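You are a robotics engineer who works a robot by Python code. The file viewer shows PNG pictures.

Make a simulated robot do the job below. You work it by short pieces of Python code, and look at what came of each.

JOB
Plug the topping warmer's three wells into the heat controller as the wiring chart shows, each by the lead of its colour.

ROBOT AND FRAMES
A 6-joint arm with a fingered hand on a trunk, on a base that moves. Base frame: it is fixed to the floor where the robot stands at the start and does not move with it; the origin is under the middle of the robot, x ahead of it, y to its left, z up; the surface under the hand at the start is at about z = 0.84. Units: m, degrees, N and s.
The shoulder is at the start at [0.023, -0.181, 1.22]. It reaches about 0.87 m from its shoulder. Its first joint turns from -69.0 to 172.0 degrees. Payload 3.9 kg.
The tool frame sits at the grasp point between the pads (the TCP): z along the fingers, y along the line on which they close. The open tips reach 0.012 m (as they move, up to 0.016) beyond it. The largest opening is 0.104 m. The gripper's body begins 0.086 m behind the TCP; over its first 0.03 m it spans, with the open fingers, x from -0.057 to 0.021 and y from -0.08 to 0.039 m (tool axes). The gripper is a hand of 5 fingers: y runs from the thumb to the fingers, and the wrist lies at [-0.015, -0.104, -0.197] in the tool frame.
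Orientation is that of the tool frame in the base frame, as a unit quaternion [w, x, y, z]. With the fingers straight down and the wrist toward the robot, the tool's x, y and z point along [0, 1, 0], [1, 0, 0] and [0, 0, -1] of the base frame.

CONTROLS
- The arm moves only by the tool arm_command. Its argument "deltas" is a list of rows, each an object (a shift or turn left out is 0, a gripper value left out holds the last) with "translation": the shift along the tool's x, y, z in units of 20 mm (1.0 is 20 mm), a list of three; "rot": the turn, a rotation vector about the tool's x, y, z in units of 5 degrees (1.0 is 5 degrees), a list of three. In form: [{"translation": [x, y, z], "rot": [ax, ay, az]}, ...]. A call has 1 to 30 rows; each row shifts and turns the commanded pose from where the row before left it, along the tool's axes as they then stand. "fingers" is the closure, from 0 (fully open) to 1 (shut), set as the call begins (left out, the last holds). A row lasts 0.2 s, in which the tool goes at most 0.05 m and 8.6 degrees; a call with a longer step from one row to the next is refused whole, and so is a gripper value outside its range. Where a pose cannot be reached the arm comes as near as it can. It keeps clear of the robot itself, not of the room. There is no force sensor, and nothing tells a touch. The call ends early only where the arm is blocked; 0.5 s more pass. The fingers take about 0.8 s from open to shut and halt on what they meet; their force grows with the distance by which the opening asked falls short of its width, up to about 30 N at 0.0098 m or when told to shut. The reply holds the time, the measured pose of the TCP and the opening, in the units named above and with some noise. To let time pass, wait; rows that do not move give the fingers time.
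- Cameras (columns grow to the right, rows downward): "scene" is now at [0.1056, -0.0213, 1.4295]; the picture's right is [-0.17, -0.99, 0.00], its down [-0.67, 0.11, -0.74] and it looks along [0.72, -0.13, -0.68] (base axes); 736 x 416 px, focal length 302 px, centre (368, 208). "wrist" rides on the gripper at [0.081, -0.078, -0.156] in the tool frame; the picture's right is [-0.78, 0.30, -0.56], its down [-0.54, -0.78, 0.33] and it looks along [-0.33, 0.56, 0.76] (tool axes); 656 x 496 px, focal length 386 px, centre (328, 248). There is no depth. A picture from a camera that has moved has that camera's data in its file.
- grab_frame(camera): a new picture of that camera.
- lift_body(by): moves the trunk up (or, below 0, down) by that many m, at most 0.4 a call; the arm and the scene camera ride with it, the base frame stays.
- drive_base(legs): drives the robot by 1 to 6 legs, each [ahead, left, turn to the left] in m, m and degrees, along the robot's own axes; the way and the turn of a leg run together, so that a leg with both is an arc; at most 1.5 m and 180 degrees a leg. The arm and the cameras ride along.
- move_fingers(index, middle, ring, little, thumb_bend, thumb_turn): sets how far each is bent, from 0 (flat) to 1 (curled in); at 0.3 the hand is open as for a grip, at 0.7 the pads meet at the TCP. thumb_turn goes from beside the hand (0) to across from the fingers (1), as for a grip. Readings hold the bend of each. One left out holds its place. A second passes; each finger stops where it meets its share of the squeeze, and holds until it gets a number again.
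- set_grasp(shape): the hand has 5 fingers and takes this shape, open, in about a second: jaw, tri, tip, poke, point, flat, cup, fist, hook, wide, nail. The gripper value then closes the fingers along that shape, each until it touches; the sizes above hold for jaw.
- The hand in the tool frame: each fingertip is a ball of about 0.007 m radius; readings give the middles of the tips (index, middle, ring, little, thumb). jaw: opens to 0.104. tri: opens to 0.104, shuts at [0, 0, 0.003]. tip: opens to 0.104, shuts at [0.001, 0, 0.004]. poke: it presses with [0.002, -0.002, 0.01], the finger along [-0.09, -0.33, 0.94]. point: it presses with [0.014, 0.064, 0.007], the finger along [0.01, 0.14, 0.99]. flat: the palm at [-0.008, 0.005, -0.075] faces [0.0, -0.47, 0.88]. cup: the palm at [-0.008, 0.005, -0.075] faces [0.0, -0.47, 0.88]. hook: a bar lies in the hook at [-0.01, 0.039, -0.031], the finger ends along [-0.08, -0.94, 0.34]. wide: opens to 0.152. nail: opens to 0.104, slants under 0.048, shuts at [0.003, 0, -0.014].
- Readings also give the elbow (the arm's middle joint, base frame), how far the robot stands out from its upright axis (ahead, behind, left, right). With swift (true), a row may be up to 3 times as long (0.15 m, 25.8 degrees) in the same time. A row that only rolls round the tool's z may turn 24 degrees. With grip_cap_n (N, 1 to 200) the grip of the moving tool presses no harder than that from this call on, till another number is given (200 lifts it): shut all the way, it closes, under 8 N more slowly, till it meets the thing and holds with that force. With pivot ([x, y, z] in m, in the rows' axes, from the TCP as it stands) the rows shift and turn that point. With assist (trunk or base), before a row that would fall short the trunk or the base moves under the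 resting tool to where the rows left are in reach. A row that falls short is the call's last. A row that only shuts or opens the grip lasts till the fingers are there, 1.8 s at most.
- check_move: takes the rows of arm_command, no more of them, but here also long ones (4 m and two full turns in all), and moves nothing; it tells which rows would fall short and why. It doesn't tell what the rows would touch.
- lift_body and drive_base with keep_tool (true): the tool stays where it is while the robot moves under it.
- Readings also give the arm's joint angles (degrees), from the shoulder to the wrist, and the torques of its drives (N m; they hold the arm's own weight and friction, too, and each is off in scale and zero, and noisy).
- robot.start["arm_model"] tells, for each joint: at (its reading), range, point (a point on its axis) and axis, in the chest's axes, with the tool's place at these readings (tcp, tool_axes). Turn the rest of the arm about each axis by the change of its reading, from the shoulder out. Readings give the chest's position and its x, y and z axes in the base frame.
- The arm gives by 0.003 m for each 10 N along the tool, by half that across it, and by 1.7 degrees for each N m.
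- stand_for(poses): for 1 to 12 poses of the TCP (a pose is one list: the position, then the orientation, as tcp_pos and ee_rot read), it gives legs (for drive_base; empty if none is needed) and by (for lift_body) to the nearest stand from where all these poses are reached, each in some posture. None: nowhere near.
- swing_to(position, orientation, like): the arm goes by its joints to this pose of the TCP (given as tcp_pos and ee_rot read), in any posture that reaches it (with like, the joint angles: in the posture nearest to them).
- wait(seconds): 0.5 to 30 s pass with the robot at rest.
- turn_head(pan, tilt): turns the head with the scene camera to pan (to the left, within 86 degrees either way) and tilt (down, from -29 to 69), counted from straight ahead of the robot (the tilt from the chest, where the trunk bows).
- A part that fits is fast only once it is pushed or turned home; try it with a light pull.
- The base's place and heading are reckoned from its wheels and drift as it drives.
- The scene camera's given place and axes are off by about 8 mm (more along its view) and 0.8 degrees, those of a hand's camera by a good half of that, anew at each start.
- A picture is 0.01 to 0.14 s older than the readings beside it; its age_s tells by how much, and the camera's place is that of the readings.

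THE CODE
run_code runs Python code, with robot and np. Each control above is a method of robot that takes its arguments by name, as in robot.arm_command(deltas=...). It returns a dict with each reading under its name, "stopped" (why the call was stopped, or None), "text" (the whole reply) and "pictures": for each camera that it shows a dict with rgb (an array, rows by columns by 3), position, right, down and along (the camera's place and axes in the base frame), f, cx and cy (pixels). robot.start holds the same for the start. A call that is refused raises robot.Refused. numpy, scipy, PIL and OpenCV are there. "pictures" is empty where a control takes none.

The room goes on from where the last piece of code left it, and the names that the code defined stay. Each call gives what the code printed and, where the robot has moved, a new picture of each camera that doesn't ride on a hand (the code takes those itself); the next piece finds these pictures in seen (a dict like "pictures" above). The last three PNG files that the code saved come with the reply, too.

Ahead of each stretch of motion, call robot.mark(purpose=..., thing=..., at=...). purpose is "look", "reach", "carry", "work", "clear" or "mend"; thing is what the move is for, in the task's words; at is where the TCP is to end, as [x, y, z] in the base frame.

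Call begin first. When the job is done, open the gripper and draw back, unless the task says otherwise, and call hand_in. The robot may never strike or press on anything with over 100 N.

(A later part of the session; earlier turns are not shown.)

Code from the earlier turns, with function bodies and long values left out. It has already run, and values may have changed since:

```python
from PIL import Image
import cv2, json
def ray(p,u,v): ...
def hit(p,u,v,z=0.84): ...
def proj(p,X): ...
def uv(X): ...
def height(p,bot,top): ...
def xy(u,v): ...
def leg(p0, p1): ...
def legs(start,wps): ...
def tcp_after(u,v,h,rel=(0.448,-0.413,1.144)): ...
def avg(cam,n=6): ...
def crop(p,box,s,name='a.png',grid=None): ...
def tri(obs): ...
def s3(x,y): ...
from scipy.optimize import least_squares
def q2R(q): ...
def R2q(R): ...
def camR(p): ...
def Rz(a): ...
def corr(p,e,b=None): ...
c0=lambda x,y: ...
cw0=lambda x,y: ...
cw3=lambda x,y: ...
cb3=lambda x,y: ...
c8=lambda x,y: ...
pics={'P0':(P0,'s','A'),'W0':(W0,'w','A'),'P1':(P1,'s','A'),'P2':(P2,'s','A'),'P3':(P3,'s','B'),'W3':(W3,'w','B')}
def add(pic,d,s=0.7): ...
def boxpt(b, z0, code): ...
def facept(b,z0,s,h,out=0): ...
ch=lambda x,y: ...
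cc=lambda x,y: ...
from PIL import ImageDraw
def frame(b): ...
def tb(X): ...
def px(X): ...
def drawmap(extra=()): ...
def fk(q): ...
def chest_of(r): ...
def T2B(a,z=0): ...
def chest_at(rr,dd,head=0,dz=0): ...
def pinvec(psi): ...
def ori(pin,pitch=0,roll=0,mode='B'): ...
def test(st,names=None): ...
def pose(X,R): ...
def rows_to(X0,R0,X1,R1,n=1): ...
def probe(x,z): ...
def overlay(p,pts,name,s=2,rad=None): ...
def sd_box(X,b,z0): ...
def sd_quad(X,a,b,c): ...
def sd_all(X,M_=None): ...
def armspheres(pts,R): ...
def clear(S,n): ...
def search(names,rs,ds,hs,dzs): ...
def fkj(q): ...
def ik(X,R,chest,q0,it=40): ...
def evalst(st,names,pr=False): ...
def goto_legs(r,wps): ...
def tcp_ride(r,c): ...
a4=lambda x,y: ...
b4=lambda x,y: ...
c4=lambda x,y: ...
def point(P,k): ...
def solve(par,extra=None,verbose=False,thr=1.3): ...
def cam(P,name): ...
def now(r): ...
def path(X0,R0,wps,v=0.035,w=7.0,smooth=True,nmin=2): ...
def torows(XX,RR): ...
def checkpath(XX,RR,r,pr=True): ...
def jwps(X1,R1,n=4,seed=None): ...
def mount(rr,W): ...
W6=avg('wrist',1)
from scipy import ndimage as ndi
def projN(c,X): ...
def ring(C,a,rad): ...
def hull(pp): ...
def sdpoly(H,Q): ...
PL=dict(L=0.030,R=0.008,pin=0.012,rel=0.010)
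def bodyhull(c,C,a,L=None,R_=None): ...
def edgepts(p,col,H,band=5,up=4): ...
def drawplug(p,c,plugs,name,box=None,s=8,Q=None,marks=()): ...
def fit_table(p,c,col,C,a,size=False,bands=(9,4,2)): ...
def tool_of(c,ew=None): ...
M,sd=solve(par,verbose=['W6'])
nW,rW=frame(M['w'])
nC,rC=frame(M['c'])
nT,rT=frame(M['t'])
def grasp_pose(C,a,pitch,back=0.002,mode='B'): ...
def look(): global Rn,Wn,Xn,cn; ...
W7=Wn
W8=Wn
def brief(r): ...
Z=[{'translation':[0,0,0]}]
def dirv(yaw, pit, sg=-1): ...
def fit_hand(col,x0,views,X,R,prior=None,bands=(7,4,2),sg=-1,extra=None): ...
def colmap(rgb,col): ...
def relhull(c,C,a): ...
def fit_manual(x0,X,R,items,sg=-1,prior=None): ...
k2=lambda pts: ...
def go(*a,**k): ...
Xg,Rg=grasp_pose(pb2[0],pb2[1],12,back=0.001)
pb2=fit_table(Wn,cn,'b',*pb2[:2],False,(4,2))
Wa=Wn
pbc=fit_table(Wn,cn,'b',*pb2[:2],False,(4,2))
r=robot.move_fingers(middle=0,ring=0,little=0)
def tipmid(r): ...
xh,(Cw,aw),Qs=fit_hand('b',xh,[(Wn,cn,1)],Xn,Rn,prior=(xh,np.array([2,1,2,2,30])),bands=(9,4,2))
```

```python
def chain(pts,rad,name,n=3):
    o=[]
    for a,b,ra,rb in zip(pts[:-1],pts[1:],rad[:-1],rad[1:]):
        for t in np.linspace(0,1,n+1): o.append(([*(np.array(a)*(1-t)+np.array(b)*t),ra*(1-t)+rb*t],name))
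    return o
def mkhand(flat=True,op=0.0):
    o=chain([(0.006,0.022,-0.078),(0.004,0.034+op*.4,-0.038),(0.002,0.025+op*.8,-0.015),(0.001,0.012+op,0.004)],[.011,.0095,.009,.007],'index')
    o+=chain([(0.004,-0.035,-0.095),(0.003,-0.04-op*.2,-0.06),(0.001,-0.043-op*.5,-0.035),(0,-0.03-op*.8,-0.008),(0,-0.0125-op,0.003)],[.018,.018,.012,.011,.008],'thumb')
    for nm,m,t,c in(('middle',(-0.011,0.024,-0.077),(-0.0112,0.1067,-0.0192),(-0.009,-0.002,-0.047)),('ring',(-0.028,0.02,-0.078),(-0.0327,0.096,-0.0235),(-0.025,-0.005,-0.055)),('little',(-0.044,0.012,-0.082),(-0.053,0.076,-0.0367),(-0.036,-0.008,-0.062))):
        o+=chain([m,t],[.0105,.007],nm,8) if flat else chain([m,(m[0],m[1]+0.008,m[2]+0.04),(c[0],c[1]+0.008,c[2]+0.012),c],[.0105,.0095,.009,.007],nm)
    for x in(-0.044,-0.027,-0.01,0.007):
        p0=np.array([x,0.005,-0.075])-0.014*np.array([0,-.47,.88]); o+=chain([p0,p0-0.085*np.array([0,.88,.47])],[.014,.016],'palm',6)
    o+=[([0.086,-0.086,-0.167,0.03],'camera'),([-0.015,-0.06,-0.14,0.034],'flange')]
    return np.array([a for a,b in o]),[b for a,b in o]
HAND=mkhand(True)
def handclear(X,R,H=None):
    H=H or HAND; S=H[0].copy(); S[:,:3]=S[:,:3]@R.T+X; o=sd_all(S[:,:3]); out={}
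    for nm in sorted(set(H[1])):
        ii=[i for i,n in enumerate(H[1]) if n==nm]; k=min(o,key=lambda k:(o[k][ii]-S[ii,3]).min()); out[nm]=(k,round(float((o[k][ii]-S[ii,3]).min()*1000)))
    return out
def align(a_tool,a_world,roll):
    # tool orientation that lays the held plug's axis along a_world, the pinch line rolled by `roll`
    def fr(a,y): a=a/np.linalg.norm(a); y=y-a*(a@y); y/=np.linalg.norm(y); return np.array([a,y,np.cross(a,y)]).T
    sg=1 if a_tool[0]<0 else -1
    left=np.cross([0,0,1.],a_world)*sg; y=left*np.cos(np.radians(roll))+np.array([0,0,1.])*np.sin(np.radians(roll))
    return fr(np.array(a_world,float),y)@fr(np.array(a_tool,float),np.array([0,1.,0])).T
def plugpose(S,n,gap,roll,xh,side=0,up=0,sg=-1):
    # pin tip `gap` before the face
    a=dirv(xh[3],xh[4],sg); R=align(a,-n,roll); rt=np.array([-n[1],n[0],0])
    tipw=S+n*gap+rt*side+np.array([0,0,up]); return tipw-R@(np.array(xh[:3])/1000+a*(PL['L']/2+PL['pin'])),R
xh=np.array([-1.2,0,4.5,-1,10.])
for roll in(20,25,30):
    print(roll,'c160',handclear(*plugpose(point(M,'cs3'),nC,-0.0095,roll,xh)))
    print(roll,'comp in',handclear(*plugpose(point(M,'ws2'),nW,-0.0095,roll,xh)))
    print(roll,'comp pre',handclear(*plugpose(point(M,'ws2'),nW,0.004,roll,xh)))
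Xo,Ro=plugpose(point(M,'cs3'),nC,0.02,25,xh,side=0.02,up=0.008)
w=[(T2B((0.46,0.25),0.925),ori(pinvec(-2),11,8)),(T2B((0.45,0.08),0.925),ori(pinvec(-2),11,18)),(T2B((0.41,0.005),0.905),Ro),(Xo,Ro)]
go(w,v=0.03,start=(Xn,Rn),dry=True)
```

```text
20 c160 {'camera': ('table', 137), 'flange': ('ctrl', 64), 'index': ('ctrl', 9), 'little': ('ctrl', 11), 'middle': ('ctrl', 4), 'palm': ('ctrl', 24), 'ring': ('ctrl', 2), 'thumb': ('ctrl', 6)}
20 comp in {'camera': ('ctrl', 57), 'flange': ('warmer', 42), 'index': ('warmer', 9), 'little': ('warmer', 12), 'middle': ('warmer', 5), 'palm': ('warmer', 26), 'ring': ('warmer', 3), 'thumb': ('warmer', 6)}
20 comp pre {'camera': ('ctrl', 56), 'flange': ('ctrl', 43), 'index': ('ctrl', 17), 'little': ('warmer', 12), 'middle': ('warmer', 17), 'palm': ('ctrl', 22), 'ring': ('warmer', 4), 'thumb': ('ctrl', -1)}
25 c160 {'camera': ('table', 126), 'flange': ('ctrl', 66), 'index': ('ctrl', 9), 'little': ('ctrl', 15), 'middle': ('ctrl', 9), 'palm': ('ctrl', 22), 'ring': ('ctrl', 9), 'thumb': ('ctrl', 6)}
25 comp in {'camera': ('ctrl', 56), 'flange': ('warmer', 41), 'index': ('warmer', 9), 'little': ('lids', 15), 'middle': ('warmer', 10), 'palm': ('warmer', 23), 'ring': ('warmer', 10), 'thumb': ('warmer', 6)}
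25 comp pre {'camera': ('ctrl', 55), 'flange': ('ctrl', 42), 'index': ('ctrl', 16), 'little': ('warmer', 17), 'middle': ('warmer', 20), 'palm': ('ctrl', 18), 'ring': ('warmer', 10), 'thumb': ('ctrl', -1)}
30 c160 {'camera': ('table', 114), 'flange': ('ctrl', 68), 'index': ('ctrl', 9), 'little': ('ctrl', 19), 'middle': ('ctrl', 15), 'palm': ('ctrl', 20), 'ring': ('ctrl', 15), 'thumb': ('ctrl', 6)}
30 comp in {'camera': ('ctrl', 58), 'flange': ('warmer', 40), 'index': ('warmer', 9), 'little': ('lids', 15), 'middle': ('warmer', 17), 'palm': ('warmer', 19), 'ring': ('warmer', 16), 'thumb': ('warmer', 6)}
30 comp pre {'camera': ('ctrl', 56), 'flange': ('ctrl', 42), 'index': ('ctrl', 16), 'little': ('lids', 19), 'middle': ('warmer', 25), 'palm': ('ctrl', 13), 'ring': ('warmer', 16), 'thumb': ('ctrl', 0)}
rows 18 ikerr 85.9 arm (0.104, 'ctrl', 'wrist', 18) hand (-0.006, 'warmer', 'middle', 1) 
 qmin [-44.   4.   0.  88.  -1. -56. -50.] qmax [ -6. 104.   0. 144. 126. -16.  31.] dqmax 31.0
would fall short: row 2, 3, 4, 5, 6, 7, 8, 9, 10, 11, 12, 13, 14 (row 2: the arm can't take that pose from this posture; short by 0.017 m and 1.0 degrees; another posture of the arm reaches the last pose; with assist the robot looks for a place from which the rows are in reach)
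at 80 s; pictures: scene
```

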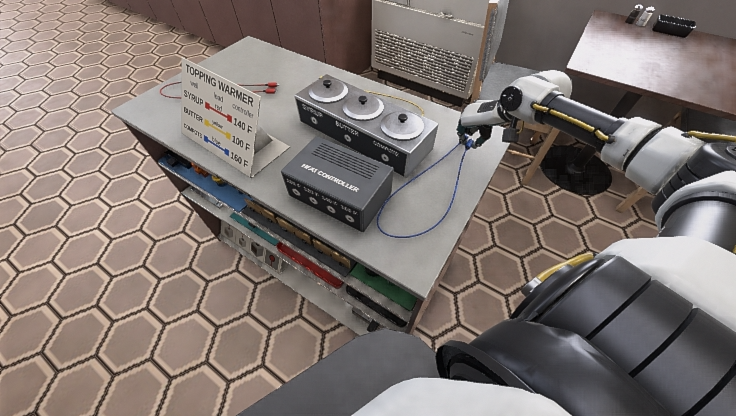

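```python
print(handclear(Xn,Rn))
def sim(dz,start,w,v=0.03):
    rr=dict(r); rr['chest position']=list(np.array(r['chest position'])+np.array([0,0,dz])); XX,RR=path(*start,w,v); return checkpath(XX,RR,rr)
for dz in(0.06,0.08,0.1):
  for zc in(0.93,0.945):
    w=[(T2B((0.46,0.27),zc),ori(pinvec(-2),11,8)),(T2B((0.44,0.08),zc-0.01),ori(pinvec(-2),11,16)),(T2B((0.40,0.005),0.905),Ro),(Xo,Ro)]
    print(dz,zc); sim(dz,(Xn+np.array([0,0,dz]),Rn),w)
```

```text
{'camera': ('table', 177), 'flange': ('warmer', 152), 'index': ('warmer', 47), 'little': ('warmer', 49), 'middle': ('warmer', 5), 'palm': ('warmer', 82), 'ring': ('warmer', 26), 'thumb': ('table', 50)}
0.06 0.93
rows 18 ikerr 130.3 arm (0.101, 'table', 'wrist', 18) hand (0.023, 'ctrl', 'little', 18) 
 qmin [ -46.   44.    0.   88.   88.  -44. -166.] qmax [ -6. 109.   0. 137. 164.  37. -36.] dqmax 53.0
0.06 0.945
rows 18 ikerr 130.3 arm (0.101, 'table', 'wrist', 18) hand (0.023, 'ctrl', 'little', 18) 
 qmin [ -45.   44.    0.   88.   88.  -44. -166.] qmax [ -6. 111.   0. 139. 164.  40. -36.] dqmax 55.0
0.08 0.93
rows 18 ikerr 132.2 arm (0.098, 'table', 'wrist', 18) hand (0.023, 'ctrl', 'little', 18) 
 qmin [ -45.   39.    0.   88.   88.  -44. -172.] qmax [ -6. 108.   0. 133. 164.  29. -35.] dqmax 62.0
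0.08 0.945
rows 18 ikerr 132.2 arm (0.098, 'table', 'wrist', 18) hand (0.023, 'ctrl', 'little', 18) 
 qmin [ -47.   39.    0.   88.   88.  -44. -172.] qmax [ -6. 108.   0. 136. 164.  37. -36.] dqmax 58.0
0.1 0.93
rows 18 ikerr 6.0 arm (0.104, 'ctrl', 'wrist', 18) hand (0.023, 'ctrl', 'little', 18) 
 qmin [-44.   3.   0.  88.  -1. -44. -38.] qmax [ -6.  91.   0. 133.  94.  -3.  50.] dqmax 39.0
0.1 0.945
rows 18 ikerr 123.0 arm (0.089, 'table', 'wrist', 18) hand (0.023, 'ctrl', 'little', 18) 
 qmin [ -49.   35.    0.   88.   88.  -44. -172.] qmax [ -6. 108.   0. 131. 164.  34. -33.] dqmax 68.0
at 80 s; pictures: none, as the robot has not moved
```

```python
def score(dz,start,w,v=0.03,q0=None,H=None):
    cp,cR=chest_of(r); ch_=(cp+np.array([0,0,dz]),cR); XX,RR=path(*start,w,v); q=np.array(r['joint angles'] if q0 is None else q0,float); qs=[];cl=9;ca=9;H=H or HAND
    for X,R in zip(XX,RR):
        q,e,pts=ik(X,R,ch_,q,25)
        if e>1: return None
        qs.append(q); S=H[0].copy(); S[:,:3]=S[:,:3]@R.T+X; cl=min(cl,clear(S,H[1])[0]); ca=min(ca,clear(*armspheres(pts,R))[0])
    qs=np.array(qs); return dict(j2=qs[:,1].max().round(),j6=qs[:,5].max().round(),j4=(qs[:,3].min().round(),qs[:,3].max().round()),dq=np.abs(np.diff(qs,axis=0)).max().round(),trav=np.abs(np.diff(qs,axis=0)).sum().round(),hand=cl,arm=ca,n=len(XX)-1)
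out=[]
for dz in(0.07,0.1):
 for zc in(0.955,0.98):
  for rl in(0,-12,-24):
   for yw in(0,-15,-30):
    w=[(T2B((0.44,0.28),zc),ori(pinvec(yw),5,rl)),(T2B((0.43,0.12),zc),ori(pinvec(yw),5,rl)),(T2B((0.40,0.0),0.93),ori(pinvec(yw/2),9,12)),(Xo,Ro)]
    s=score(dz,(Xn+np.array([0,0,dz]),Rn),w)
    if s: out.append((s['trav'],dz,zc,rl,yw,s))
for o in sorted(out,key=lambda o:o[0])[:14]: print(o[1:5],{k:(float(v) if np.ndim(v)==0 else tuple(map(float,v))) for k,v in o[5].items()})
```

```text
(0.1, 0.955, -12, -15) {'j2': 77.0, 'j6': -39.0, 'j4': (88.0, 139.0), 'dq': 12.0, 'trav': 382.0, 'hand': 0.012, 'arm': 0.104, 'n': 18.0}
(0.1, 0.955, -12, -30) {'j2': 77.0, 'j6': -39.0, 'j4': (88.0, 138.0), 'dq': 11.0, 'trav': 386.0, 'hand': 0.012, 'arm': 0.104, 'n': 19.0}
(0.07, 0.955, -12, -15) {'j2': 77.0, 'j6': -44.0, 'j4': (88.0, 144.0), 'dq': 14.0, 'trav': 390.0, 'hand': 0.011, 'arm': 0.104, 'n': 18.0}
(0.1, 0.98, -12, -15) {'j2': 77.0, 'j6': -39.0, 'j4': (88.0, 141.0), 'dq': 13.0, 'trav': 396.0, 'hand': 0.023, 'arm': 0.104, 'n': 19.0}
(0.1, 0.98, -12, -30) {'j2': 77.0, 'j6': -39.0, 'j4': (88.0, 140.0), 'dq': 13.0, 'trav': 397.0, 'hand': 0.023, 'arm': 0.104, 'n': 19.0}
(0.07, 0.955, -12, -30) {'j2': 77.0, 'j6': -44.0, 'j4': (88.0, 143.0), 'dq': 14.0, 'trav': 398.0, 'hand': 0.012, 'arm': 0.104, 'n': 19.0}
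(0.1, 0.955, 0, -30) {'j2': 77.0, 'j6': -39.0, 'j4': (88.0, 138.0), 'dq': 16.0, 'trav': 415.0, 'hand': 0.023, 'arm': 0.104, 'n': 19.0}
(0.1, 0.955, 0, -15) {'j2': 79.0, 'j6': -31.0, 'j4': (88.0, 139.0), 'dq': 17.0, 'trav': 416.0, 'hand': 0.023, 'arm': 0.104, 'n': 18.0}
(0.07, 0.98, -12, -30) {'j2': 77.0, 'j6': -44.0, 'j4': (88.0, 144.0), 'dq': 17.0, 'trav': 424.0, 'hand': 0.023, 'arm': 0.104, 'n': 19.0}
(0.1, 0.955, -12, 0) {'j2': 77.0, 'j6': -39.0, 'j4': (88.0, 139.0), 'dq': 12.0, 'trav': 435.0, 'hand': 0.005, 'arm': 0.104, 'n': 18.0}
(0.1, 0.955, -24, -30) {'j2': 77.0, 'j6': -39.0, 'j4': (88.0, 139.0), 'dq': 9.0, 'trav': 439.0, 'hand': -0.011, 'arm': 0.104, 'n': 21.0}
(0.1, 0.955, -24, -15) {'j2': 77.0, 'j6': -39.0, 'j4': (88.0, 139.0), 'dq': 11.0, 'trav': 440.0, 'hand': -0.011, 'arm': 0.104, 'n': 20.0}
(0.07, 0.955, -12, 0) {'j2': 77.0, 'j6': -44.0, 'j4': (88.0, 144.0), 'dq': 14.0, 'trav': 443.0, 'hand': 0.004, 'arm': 0.104, 'n': 18.0}
(0.07, 0.955, -24, -15) {'j2': 77.0, 'j6': -44.0, 'j4': (88.0, 144.0), 'dq': 12.0, 'trav': 448.0, 'hand': -0.011, 'arm': 0.104, 'n': 19.0}
at 80 s; pictures: none, as the robot has not moved
```

```python
r=robot.lift_body(by=0.095); brief(r); print(r['fingertips'])
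look(); Wc=Wn
w=[(T2B((0.445,0.28),0.965),ori(pinvec(-15),5,-10)),(T2B((0.435,0.11),0.96),ori(pinvec(-15),5,-8)),(T2B((0.415,0.02),0.94),ori(pinvec(-9),8,8))]
go(w,v=0.03,start=(Xn,Rn)); print(r['fingertips'])
look(); Image.fromarray(Wn['rgb']).resize((1312,992),Image.BICUBIC).save('w.png')
Pn=avg('scene',1); crop(Pn,(260,100,560,330),5,'b.png')
```

```text
{'stopped': None, 'time_s': 82.1, 'tcp_pos': [0.6522, 0.2753, 0.9946], 'ee_rot': [-0.011, 0.987, -0.123, -0.105], 'opening': 0.0098, 'bend': [0.65, 0.87, 0.89, 0.91, 0.66, 1.0], 'joint angles': [-2.1, 70.9, 0.0, 86.1, 82.4, -49.1, -38.3], 'joint torques': [6.5, 17.02, 0.23, 1.68, -0.6, 0.82, 0.08], 'chest position': [1.3985, 0.2605, 1.3425]}
[[0.0013, 0.0115, 0.0046], [-0.0104, -0.0001, -0.0393], [-0.0275, -0.0033, -0.0472], [-0.0347, -0.0067, -0.0545], [0.0001, -0.0128, 0.0024]]
rows 16 ikerr 0.1 arm (0.163, 'ctrl', 'wrist', 16) hand (0.024, 'lids', 'middle', 4) 
 qmin [-24.  17.   0.  84.  26. -73. -40.] qmax [  0.  69.   0. 138.  82. -50. -12.] dqmax 10.0
{'stopped': None, 'time_s': 86.6, 'tcp_pos': [1.0077, 0.1221, 0.9421], 'ee_rot': [0.062, 0.994, -0.056, -0.072], 'opening': 0.0097, 'bend': [0.65, 0.87, 0.89, 0.91, 0.66, 1.0], 'joint angles': [-23.2, 16.3, 0.0, 138.5, 25.2, -69.2, -22.7], 'joint torques': [2.01, 2.89, 0.25, 4.84, -0.71, 0.78, 0.0], 'chest position': [1.3991, 0.2603, 1.342]}
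!! ["joints allow a turn about the tool's z of: [20.0, -80.0]"]
 err mm [-1.8 -0.3  2.1] deg [ 0.44 -0.15  0.09]
[[0.0013, 0.0115, 0.0046], [-0.0104, -0.0001, -0.0393], [-0.0275, -0.0033, -0.0472], [-0.0347, -0.0067, -0.0545], [0.0001, -0.0128, 0.0024]]
at 87 s; pictures: scene, w.png, b.png
```

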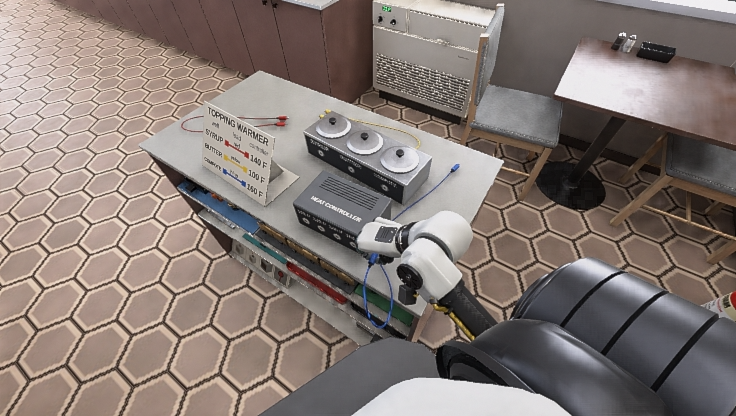

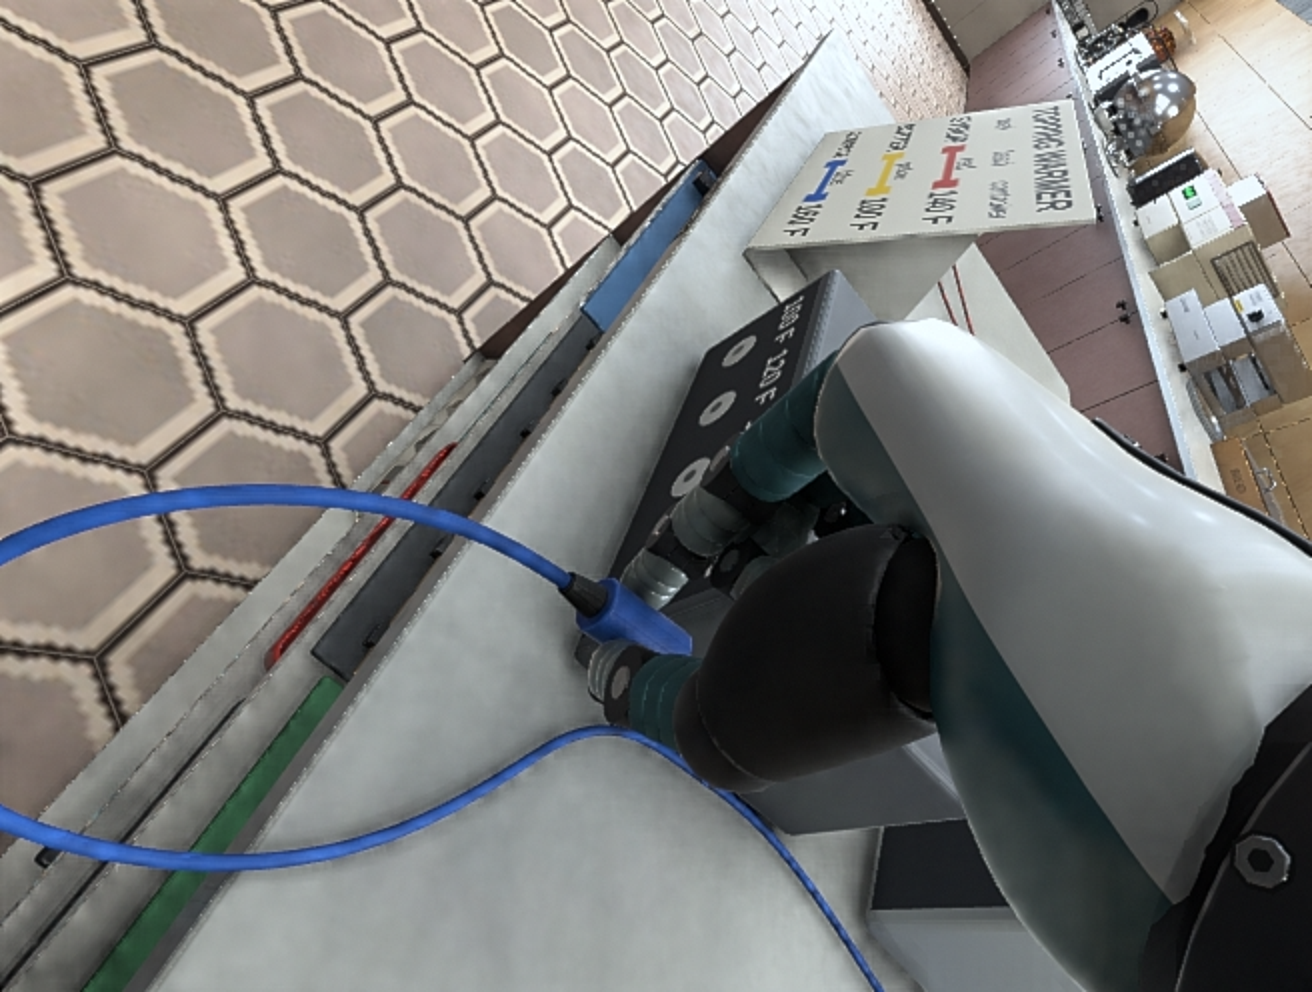

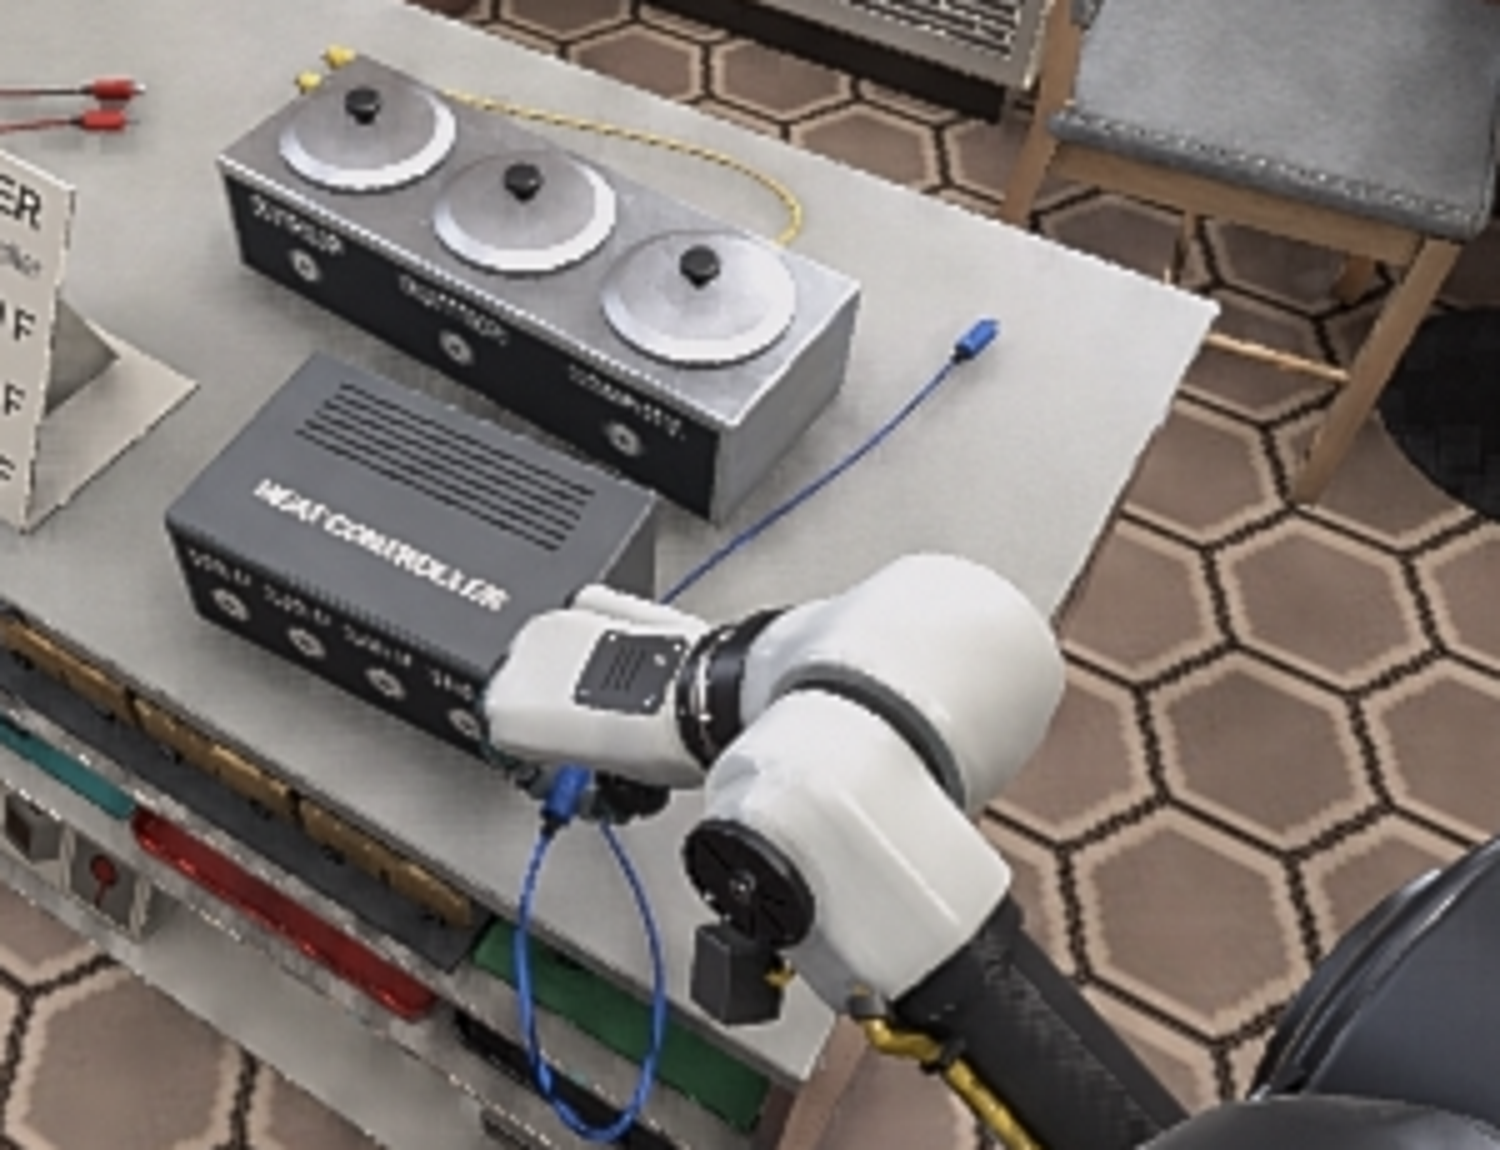

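```python
r=robot.move_fingers(middle=0,ring=0,little=0); print(r['time_s'],r['bend'],r['opening'],r['fingertips'])
for i in range(2):
    r=robot.wait(seconds=1); print(r['time_s'],r['bend'],r['opening'],r['fingertips'])
```

```text
87.9 [0.65, 0.8, 0.82, 0.84, 0.66, 1.0] 0.0097 [[0.001, 0.0108, 0.0055], [-0.0104, 0.0071, -0.0262], [-0.0271, 0.0025, -0.0348], [-0.0369, -0.0031, -0.0429], [0.0001, -0.0128, 0.0024]]
88.9 [0.65, 0.76, 0.79, 0.81, 0.66, 1.0] 0.0097 [[0.001, 0.0108, 0.0055], [-0.0101, 0.0117, -0.022], [-0.0274, 0.0059, -0.0295], [-0.0389, 0.0016, -0.039], [0.0001, -0.0128, 0.0024]]
89.9 [0.65, 0.76, 0.79, 0.81, 0.66, 1.0] 0.0097 [[0.001, 0.0108, 0.0055], [-0.0101, 0.0117, -0.022], [-0.0274, 0.0059, -0.0295], [-0.0389, 0.0016, -0.039], [0.0001, -0.0128, 0.0024]]
at 90 s; pictures: scene
```

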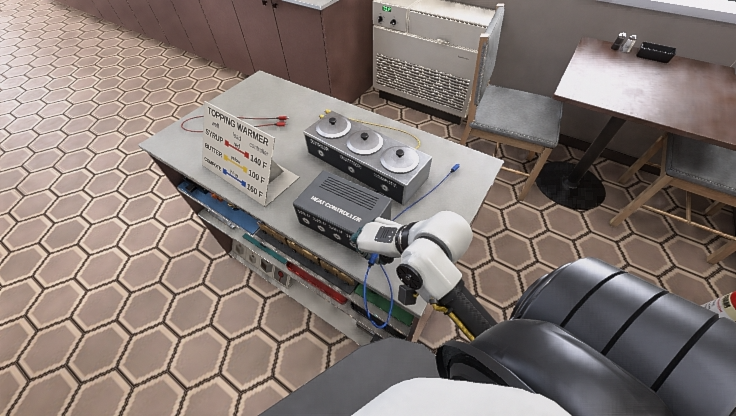

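```python
def flatten(maxn=10,lim=0.06):
    global r
    for i in range(maxn):
        r=robot.move_fingers(middle=0,ring=0,little=0); print(r['time_s'],r['bend'],r['opening'],r['fingertips'][0],r['fingertips'][4])
        if max(r['bend'][1:4])<lim or r['opening']<0.006 or r['opening']>0.015: break
flatten(4); print(r['text'])
```

```text
91.1 [0.65, 0.68, 0.72, 0.75, 0.66, 1.0] 0.0097 [0.0016, 0.0122, 0.0051] [0.0001, -0.0128, 0.0024]
92.4 [0.65, 0.44, 0.53, 0.65, 0.65, 1.0] 0.0099 [0.0017, 0.0107, 0.0047] [0.0001, -0.0128, 0.0024]
93.7 [0.65, 0.26, 0.34, 0.5, 0.66, 1.0] 0.0099 [0.0017, 0.0107, 0.0047] [0.0001, -0.0128, 0.0024]
94.8 [0.65, 0.18, 0.22, 0.37, 0.66, 1.0] 0.0099 [0.0017, 0.0107, 0.0047] [0.0001, -0.0128, 0.0024]
time_s: 94.8
tcp_pos: [1.0079, 0.1224, 0.942]
ee_rot: [0.063, 0.994, -0.056, -0.071]
opening: 0.0099
shape: fingers
bend: [0.65, 0.18, 0.22, 0.37, 0.66, 1.0]
fingertips: [[0.0017, 0.0107, 0.0047], [-0.0108, 0.0793, -0.007], [-0.03, 0.0725, -0.0118], [-0.0468, 0.0517, -0.0235], [0.0001, -0.0128, 0.0024]]
joint angles: [-23.3, 16.3, 0.0, 138.5, 25.2, -69.2, -22.7]
joint torques: [1.83, 3.21, 0.2, 4.93, -0.62, 0.89, 0.04]
elbow: [1.2289, 0.4766, 1.0399]
trunk travel left (down, up): [-0.444, 0.013]
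robot x, y, heading: [1.3814, 0.2369, -130.0]
stands out: [0.412, 0.323, 0.287, 0.338]
chest position: [1.3991, 0.2604, 1.342]
chest axes: [[-0.6423, -0.7664, 0.0], [0.7664, -0.6423, 0.0025], [-0.0019, 0.0016, 1.0]]
head pan, tilt: [-32.0, 51.9]
at 95 s; pictures: scene
```

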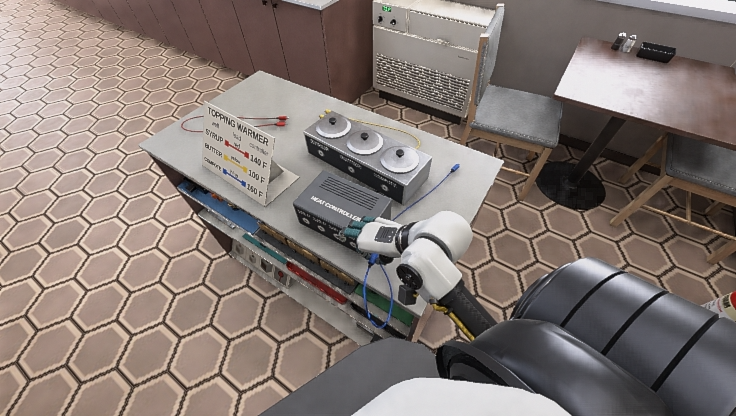

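```python
flatten(4,0.09); print(r['fingertips'])
look(); Wd=Wn
xh0=np.array([-1.0,-0.7,4.0,-2,10.])
xh,(Cw,aw),Qs=fit_hand('b',xh0,[(Wn,cn,1)],Xn,Rn,prior=(xh0,np.array([3,0.7,2,2,30])),bands=(6,3,2))
drawplug(Wn,cn,[(Cw,aw)],'a.png',(260,250,400,370),11,Q=Qs[0],marks=[Xn+Rn@np.array(f) for f in r['fingertips']])
Xo,Ro=plugpose(point(M,'cs3'),nC,0.02,27,xh,side=0.02,up=0.005)
go([(Xo,Ro)],v=0.02,start=(Xn,Rn),dry=True)
```

```text
95.9 [0.65, 0.14, 0.16, 0.2, 0.66, 1.0] 0.0099 [0.0017, 0.0107, 0.0047] [0.0001, -0.0128, 0.0024]
96.9 [0.65, 0.1, 0.1, 0.12, 0.66, 1.0] 0.0098 [0.001, 0.012, 0.0053] [0.0001, -0.0128, 0.0024]
98.1 [0.65, 0.05, 0.05, 0.04, 0.66, 1.0] 0.0098 [0.001, 0.012, 0.0053] [0.0001, -0.0128, 0.0024]
[[0.001, 0.012, 0.0053], [-0.0101, 0.0987, -0.0137], [-0.0329, 0.0919, -0.0196], [-0.0533, 0.0742, -0.0348], [0.0001, -0.0128, 0.0024]]
in hand [-2.46  1.58  7.82 -2.89  3.25] med 0.29
rows 6 ikerr 0.0 arm (0.102, 'ctrl', 'wrist', 6) hand (0.02, 'ctrl', 'little', 6) 
 qmin [-26.  12.   0. 123.  26. -68. -37.] qmax [-24.  17.   0. 138.  40. -38. -22.] dqmax 7.0
every row is in reach
at 98 s; pictures: scene, a.png
```

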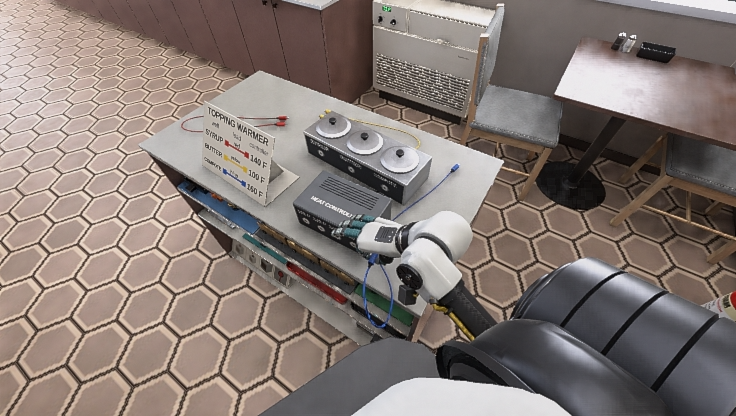

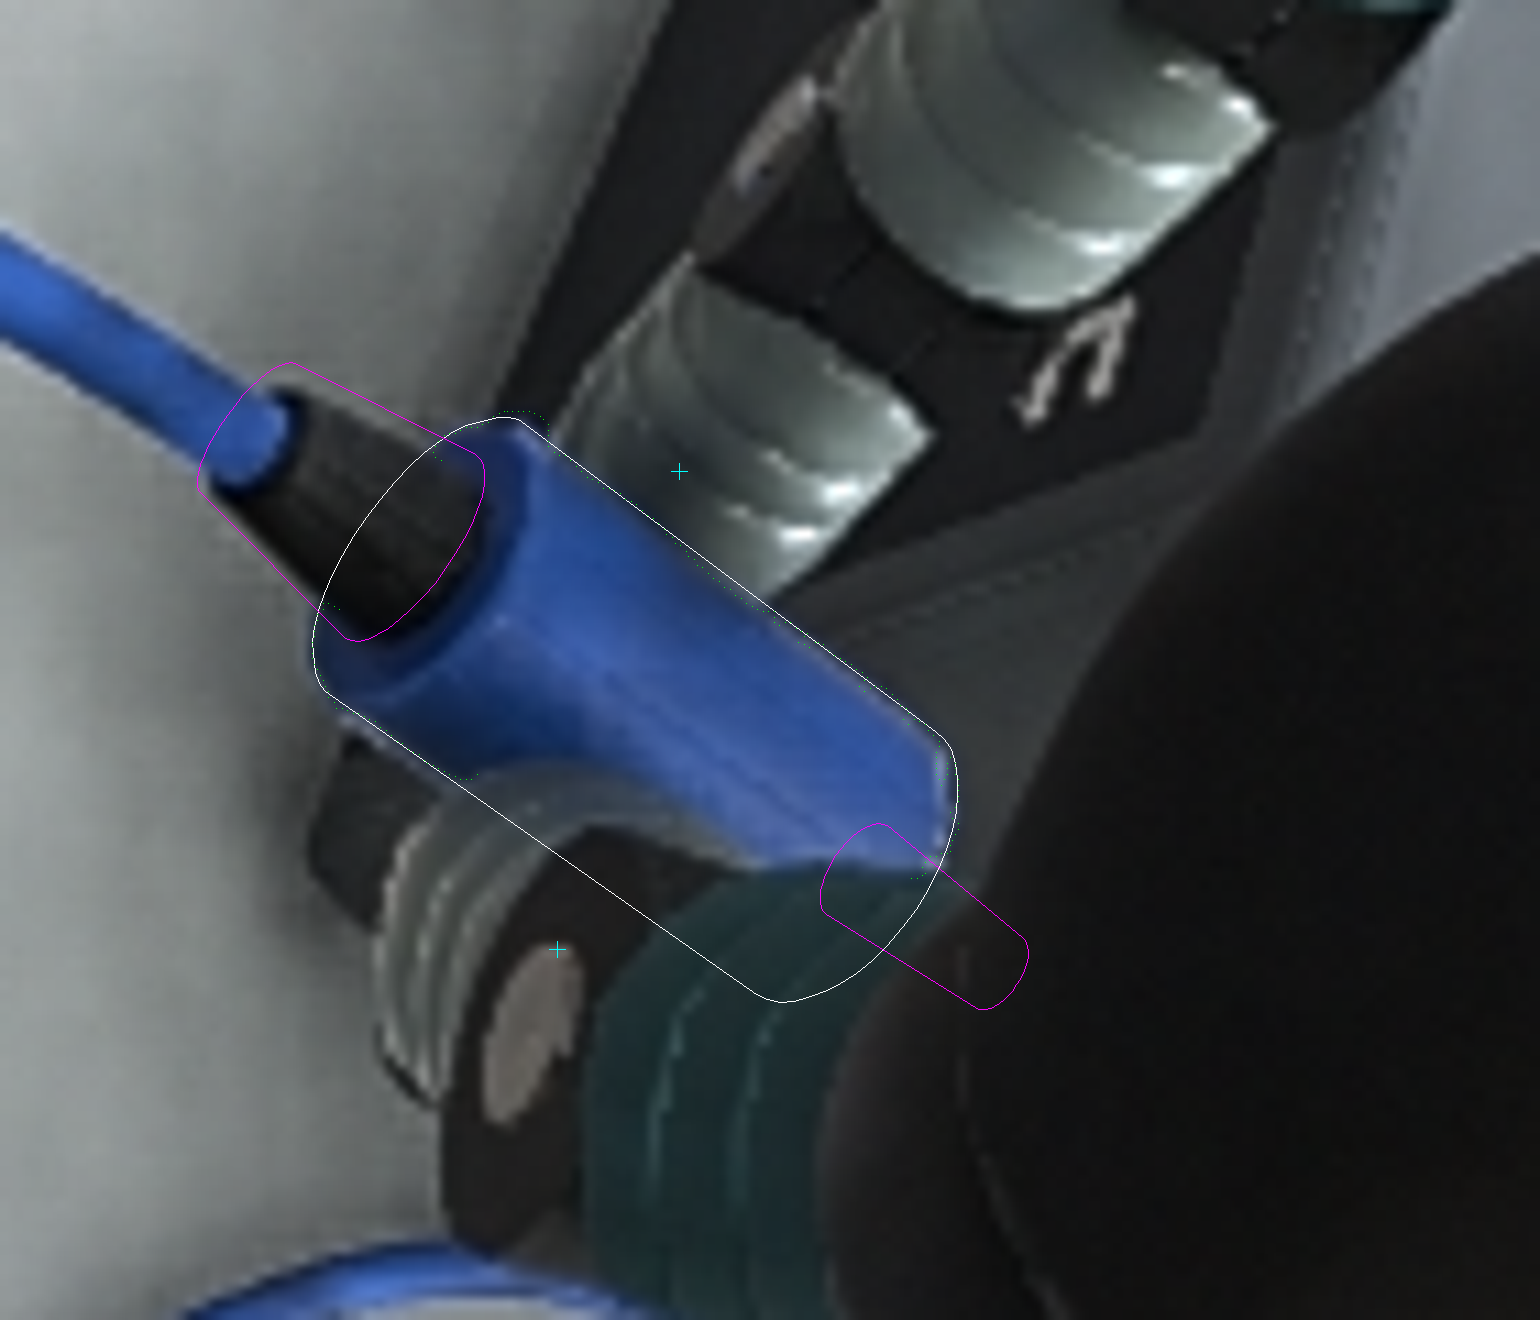

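```python
GEO=np.array([28,7.4,9.5,4.4,3.0,0.6])  # L,R,relief length, relief base r, relief end r, chamfer (mm)
def model_pts(c,C,a,g,camvis=None):
    L,R_,rl,rb,re,chf=np.array(g)/1000; v=C-c['position']; vp=v-a*(v@a); d=np.linalg.norm(vp); e1=-vp/d; e2=np.cross(a,e1)   # e1 faces the camera
    P=[];T=[];K=[]
    def circ(s,rad,ph,k):
        for t in np.radians(ph): P.append(C+a*s+rad*(np.cos(t)*e1+np.sin(t)*e2)); T.append(-np.sin(t)*e1+np.cos(t)*e2); K.append(k)
    t0=np.arccos(R_/d)
    for sg in(1,-1):
        for s in np.linspace(-L/2+0.002,L/2-0.002,13): P.append(C+a*s+R_*(np.cos(t0)*e1+sg*np.sin(t0)*e2)); T.append(a); K.append('side')
        for f in np.linspace(0.35,0.9,5): P.append(C-a*(L/2+f*rl)+(rb+(re-rb)*f)*sg*e2); T.append(-a*rl+(re-rb)*sg*e2); K.append('cone')
    rear=(v@a>0) if camvis is None else camvis
    circ(L/2-chf/2,R_-chf*0.2,np.linspace(-70,70,11),'front') if rear else circ(L/2-chf/2,R_-chf*0.2,np.r_[np.linspace(110,140,3),np.linspace(220,250,3)],'front')
    if rear:
        circ(-L/2+chf/2,R_-chf*0.2,np.r_[105,118,131,229,242,255],'rear'); circ(-L/2+chf/2,R_-chf*0.2,np.linspace(-60,60,9),'rim')
        circ(-L/2,rb,np.linspace(-75,75,9),'base'); circ(-L/2-rl,re,np.r_[110,125,235,250],'end')
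    else:
        circ(-L/2+chf/2,R_-chf*0.2,np.linspace(-70,70,11),'rear'); circ(L/2-chf/2,R_-chf*0.2,np.linspace(-60,60,9),'rim'); circ(-L/2-rl,re,np.linspace(-50,50,5),'end')
    P=np.array(P);T=np.array(T); p=projN(c,P); t=projN(c,P+T/np.linalg.norm(T,axis=1)[:,None]*1e-4)-p; t/=np.linalg.norm(t,axis=1)[:,None]
    return p,np.c_[-t[:,1],t[:,0]],K,rear
def find_edges(img,p,n,rng):
    s=np.arange(-rng,rng+0.01,0.125); acc=0
    for off in(-0.6,0,0.6):
        q=p[:,None]+n[:,None]*s[None,:,None]+np.c_[n[:,1],-n[:,0]][:,None]*off-0.5
        acc=acc+np.stack([ndi.map_coordinates(img[...,k],[q[...,1],q[...,0]],order=3,prefilter=False) for k in range(3)],-1)/3
    g=np.linalg.norm(np.gradient(acc,axis=1),axis=2)*8; i=(g*np.exp(-0.5*(s/(rng*0.9))**2)).argmax(1); ok=(i>0)&(i<len(s)-1)
    return p+n*s[i][:,None],g[np.arange(len(p)),i]*ok
def prep(p): a=p['rgb'].astype(float)**0.8*3; return np.stack([ndi.spline_filter(ndi.gaussian_filter(a[...,k],0.4)) for k in range(3)],-1)
def edgefit(views,x0,un,prior=None,rngs=(4,2.5,1.5,1.2),pr=True):
    # views: (picture, camera, mask function or None); un(x,i) -> centre, axis, geometry
    x=np.array(x0,float); ims=[prep(v[0]) for v in views]
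    for rng in rngs:
        D=[]
        for i,(p,c,mk) in enumerate(views):
            pp,n,K,rear=model_pts(c,*un(x,i)); q,st=find_edges(ims[i],pp,n,rng); w=np.clip((st-4)/12,0,1)*np.array([0.5 if k=='rim' else 1 for k in K])
            if mk is not None: w=w*mk(pp)
            D.append((q,n,w,rear))
        def f(x):
            res=[((model_pts(v[1],*un(x,i),D[i][3])[0]-D[i][0])*D[i][1]).sum(1)*D[i][2] for i,v in enumerate(views)]
            if prior is not None: res.append((x-prior[0])/prior[1]*0.3)
            return np.concatenate(res)
        s=least_squares(f,x,loss='soft_l1',f_scale=0.25); x=s.x
    sd=0.3*np.sqrt(np.diag(np.linalg.pinv(s.jac.T@s.jac)))
    if pr: print('fit',x.round(2),'sd',sd.round(2),'rms',np.sqrt(np.mean(s.fun[np.abs(s.fun)>0]**2)).round(2))
    return x,D
def thumbmask(tip):
    # region hidden by the thumb, shifted with the thumb tip's place in the picture
    k=corr(pics['T'][0],M['ew']); u=projN(k,[np.array(tip)])[0]-projN(k,[np.array([0.0001,-0.0128,0.0024])])[0]
    poly=np.array([(260+x/11,250+y/11) for x,y in[(350,950),(420,800),(520,745),(640,760),(790,840),(960,850),(1050,730),(1200,540),(1700,200),(1700,1600),(400,1600)]]); poly[:5]+=u; poly[5:7]+=u*0.5; poly[-1]+=u
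    pl=poly.astype(np.float32); return lambda pp:np.array([cv2.pointPolygonTest(pl,(float(a),float(b)),True)<-1.0 for a,b in pp])*1.0
def drawfit(p,c,C,a,D,name,box,s,marks=()):
    im=crop(p,box,s,name); d=ImageDraw.Draw(im); o=np.array(box[:2]); pp=(model_pts(c,C,a,GEO)[0]-o)*s
    for u,v in pp: d.ellipse([u-2,v-2,u+2,v+2],fill='white')
    if D is not None:
        for (u,v),w in zip((D[0]-o)*s,D[2]):
            if w>0.1: d.ellipse([u-4,v-4,u+4,v+4],outline='lime' if w>0.45 else 'orange')
    H=hull(projN(c,np.vstack([ring(C+a*PL['L']/2,a,.0025),ring(C+a*(PL['L']/2+PL['pin']),a,.0015)]))); d.line([tuple(x) for x in(np.vstack([H,H[:1]])-o)*s],fill='magenta')
    for X in marks:
        pp=(projN(c,np.atleast_2d(X))-o)*s
        if len(pp)==1: u,v=pp[0]; d.line([u-8,v,u+8,v],fill='cyan'); d.line([u,v-8,u,v+8],fill='cyan')
        else: d.line([tuple(x) for x in np.vstack([pp,pp[:1]])],fill='cyan')
    im.save(name)
V=[(W6,corr(W6,M['ew']),None),(W6,corr(W6,M['ew']),None),(W7,corr(W7,M['ew']),thumbmask([-0.0001,-0.0206,0.0035])),(W8,corr(W8,M['ew']),thumbmask([-0.0001,-0.0206,0.0035]))]
ang=lambda psi:np.degrees(np.arctan2(*pinvec(psi)[1::-1]))
x0=np.r_[GEO[:5],595.3,300.3,ang(9.1),579.9,266,ang(9),596.1,301.3,ang(9.2),596.4,300.3,ang(9.3)]
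def un(x,i): t=x[5+3*i:8+3*i]; return np.array([t[0]/1000,t[1]/1000,M['z'][0]+x[1]/1000]),np.array([np.cos(np.radians(t[2])),np.sin(np.radians(t[2])),0]),np.r_[x[:5],0.6]
x,D=edgefit(V,x0,un); GEO[:5]=x[:5]
drawfit(W8,V[3][1],*un(x,3)[:2],D[3],'a.png',(260,250,400,370),11)
```

```text
fit [ 28.16   7.09   9.66   4.17   2.89 595.63 300.37 155.88 580.19 266.09
 156.12 596.22 301.23 155.94 596.49 300.27 155.91] sd [0.07 0.02 0.08 0.06 0.06 0.05 0.04 0.18 0.05 0.04 0.21 0.05 0.04 0.17
 0.06 0.04 0.15] rms 0.17
at 98 s; pictures: a.png
```

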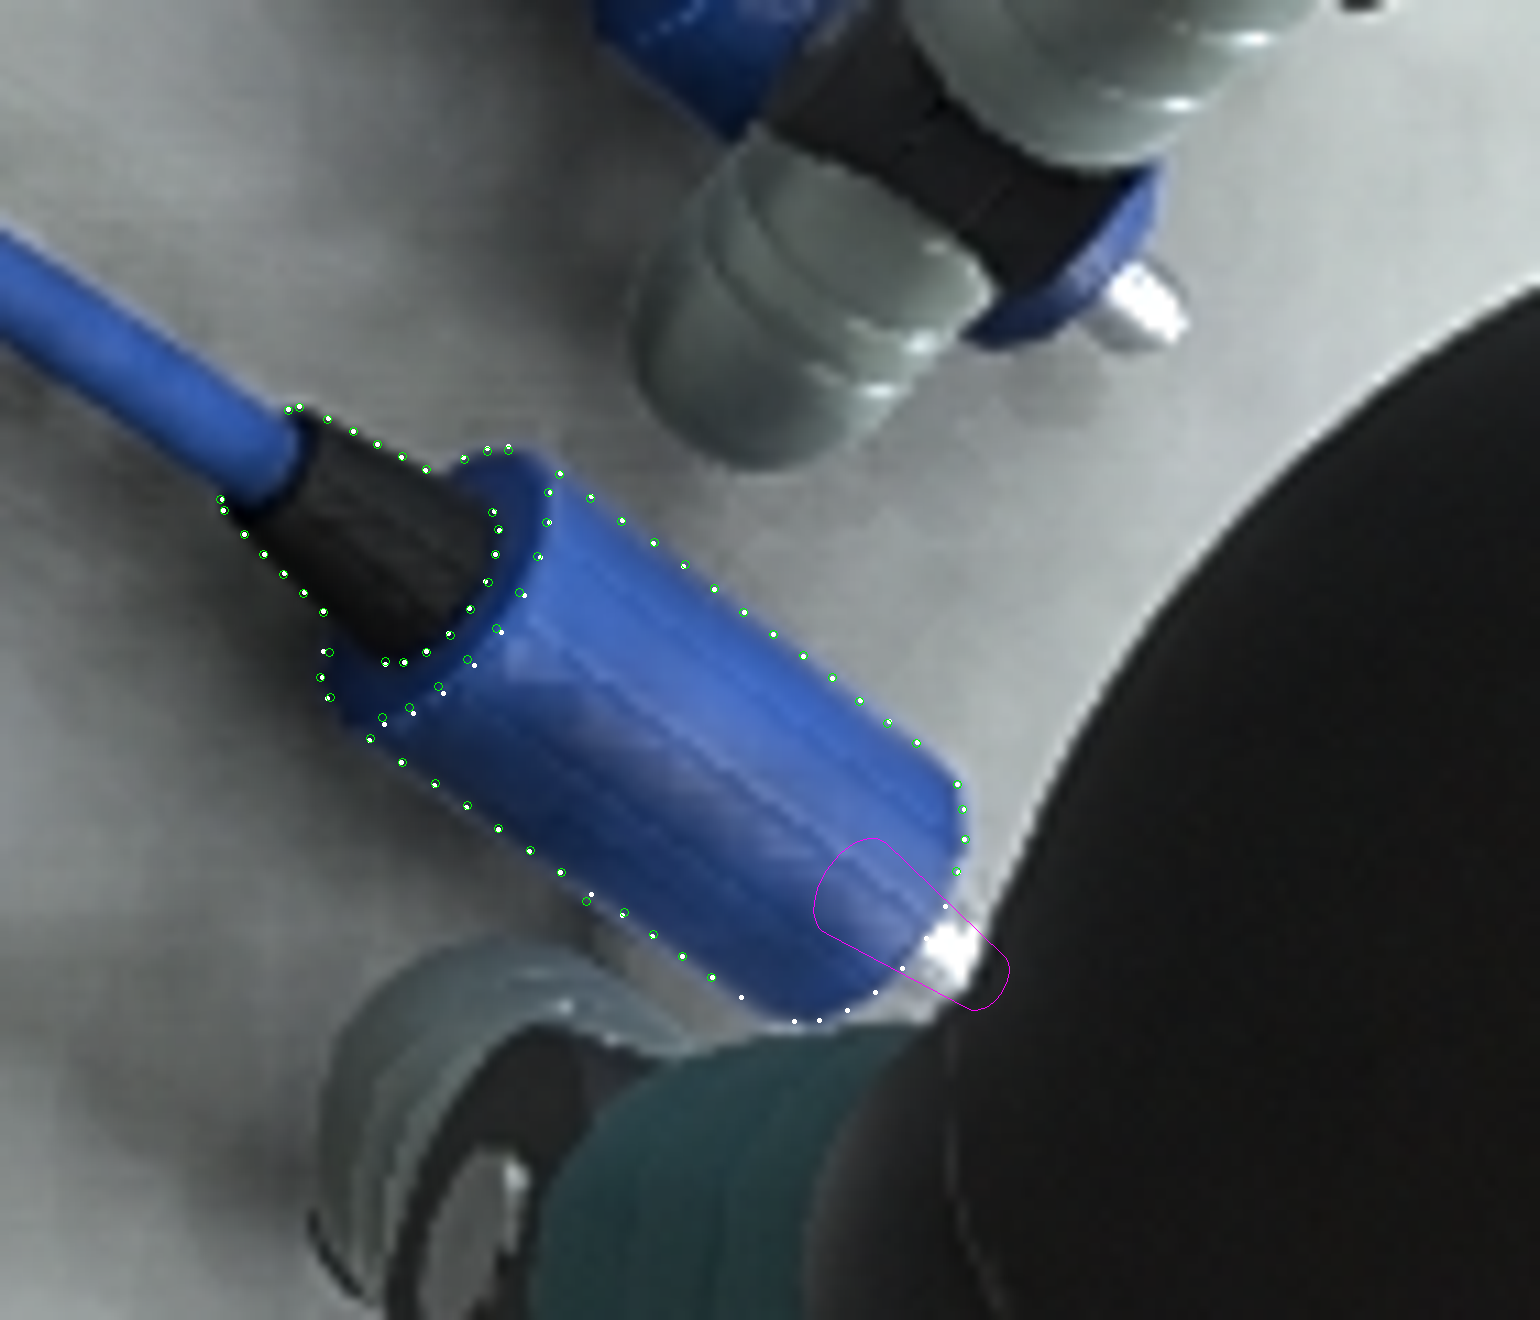

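```python
PL.update(L=0.028,R=0.0071,rel=0.0097)
def inhand(W,x0,rr=None,sg=-1,pri=(3,0.7,2,3,30),draw='a.png',rngs=(4,2.5,1.5,1.2)):
    rr=rr or r; k=corr(pics['T'][0],M['ew']); f=np.array(rr['fingertips']); mid=(f[0]+f[4])/2*1000
    x0=np.array(x0,float); pm=x0.copy(); pm[1]=mid[1]+0.4; pm[2]=mid[2]+0.3
    un=lambda x,i:(x[:3]/1000,dirv(x[3],x[4],sg),GEO)
    x,D=edgefit([(W,k,thumbmask(f[4]))],x0,un,None if pri is None else (pm,np.array(pri,float)),rngs)
    C,a,_=un(x,0); print('  tip in tool',((C+a*(PL['L']/2+PL['pin']))*1000).round(2),'pinch mid',mid.round(1))
    if draw: drawfit(W,k,C,a,D[0],draw,(260,250,400,370),10)
    return x
ra={'fingertips':[[0.0001,0.0131,0.007],[0]*3,[0]*3,[0]*3,[0.0007,-0.0126,0.0037]]}
inhand(Wa,[-1.6,1.8,6.1,-1,12],ra,pri=None,draw=None); inhand(Wa,[-1.6,1.8,6.1,-1,12],ra,draw='b.png')
inhand(Wd,[-1,0,5,-1,10],pri=None,draw=None); xh=inhand(Wd,[-1,0,5,-1,10])
```

```text
fit [-1.76  1.91  6.46 -0.12 10.87] sd [0.32 0.35 0.63 0.32 0.46] rms 0.25
  tip in tool [-24.84   1.86  10.9 ] pinch mid [0.4 0.3 5.4]
fit [-1.62  1.71  6.14 -0.17 11.  ] sd [0.3  0.34 0.62 0.36 0.48] rms 0.25
  tip in tool [-24.69   1.64  10.62] pinch mid [0.4 0.3 5.4]
fit [-1.03  0.07  4.93  1.64 10.16] sd [0.32 0.36 0.66 0.38 0.57] rms 0.21
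  tip in tool [-24.16   0.73   9.08] pinch mid [ 0.6 -0.4  3.8]
fit [-1.02  0.04  4.89  1.6  10.14] sd [0.28 0.31 0.57 0.38 0.56] rms 0.21
  tip in tool [-24.14   0.68   9.03] pinch mid [ 0.6 -0.4  3.8]
at 98 s; pictures: b.png, a.png
```

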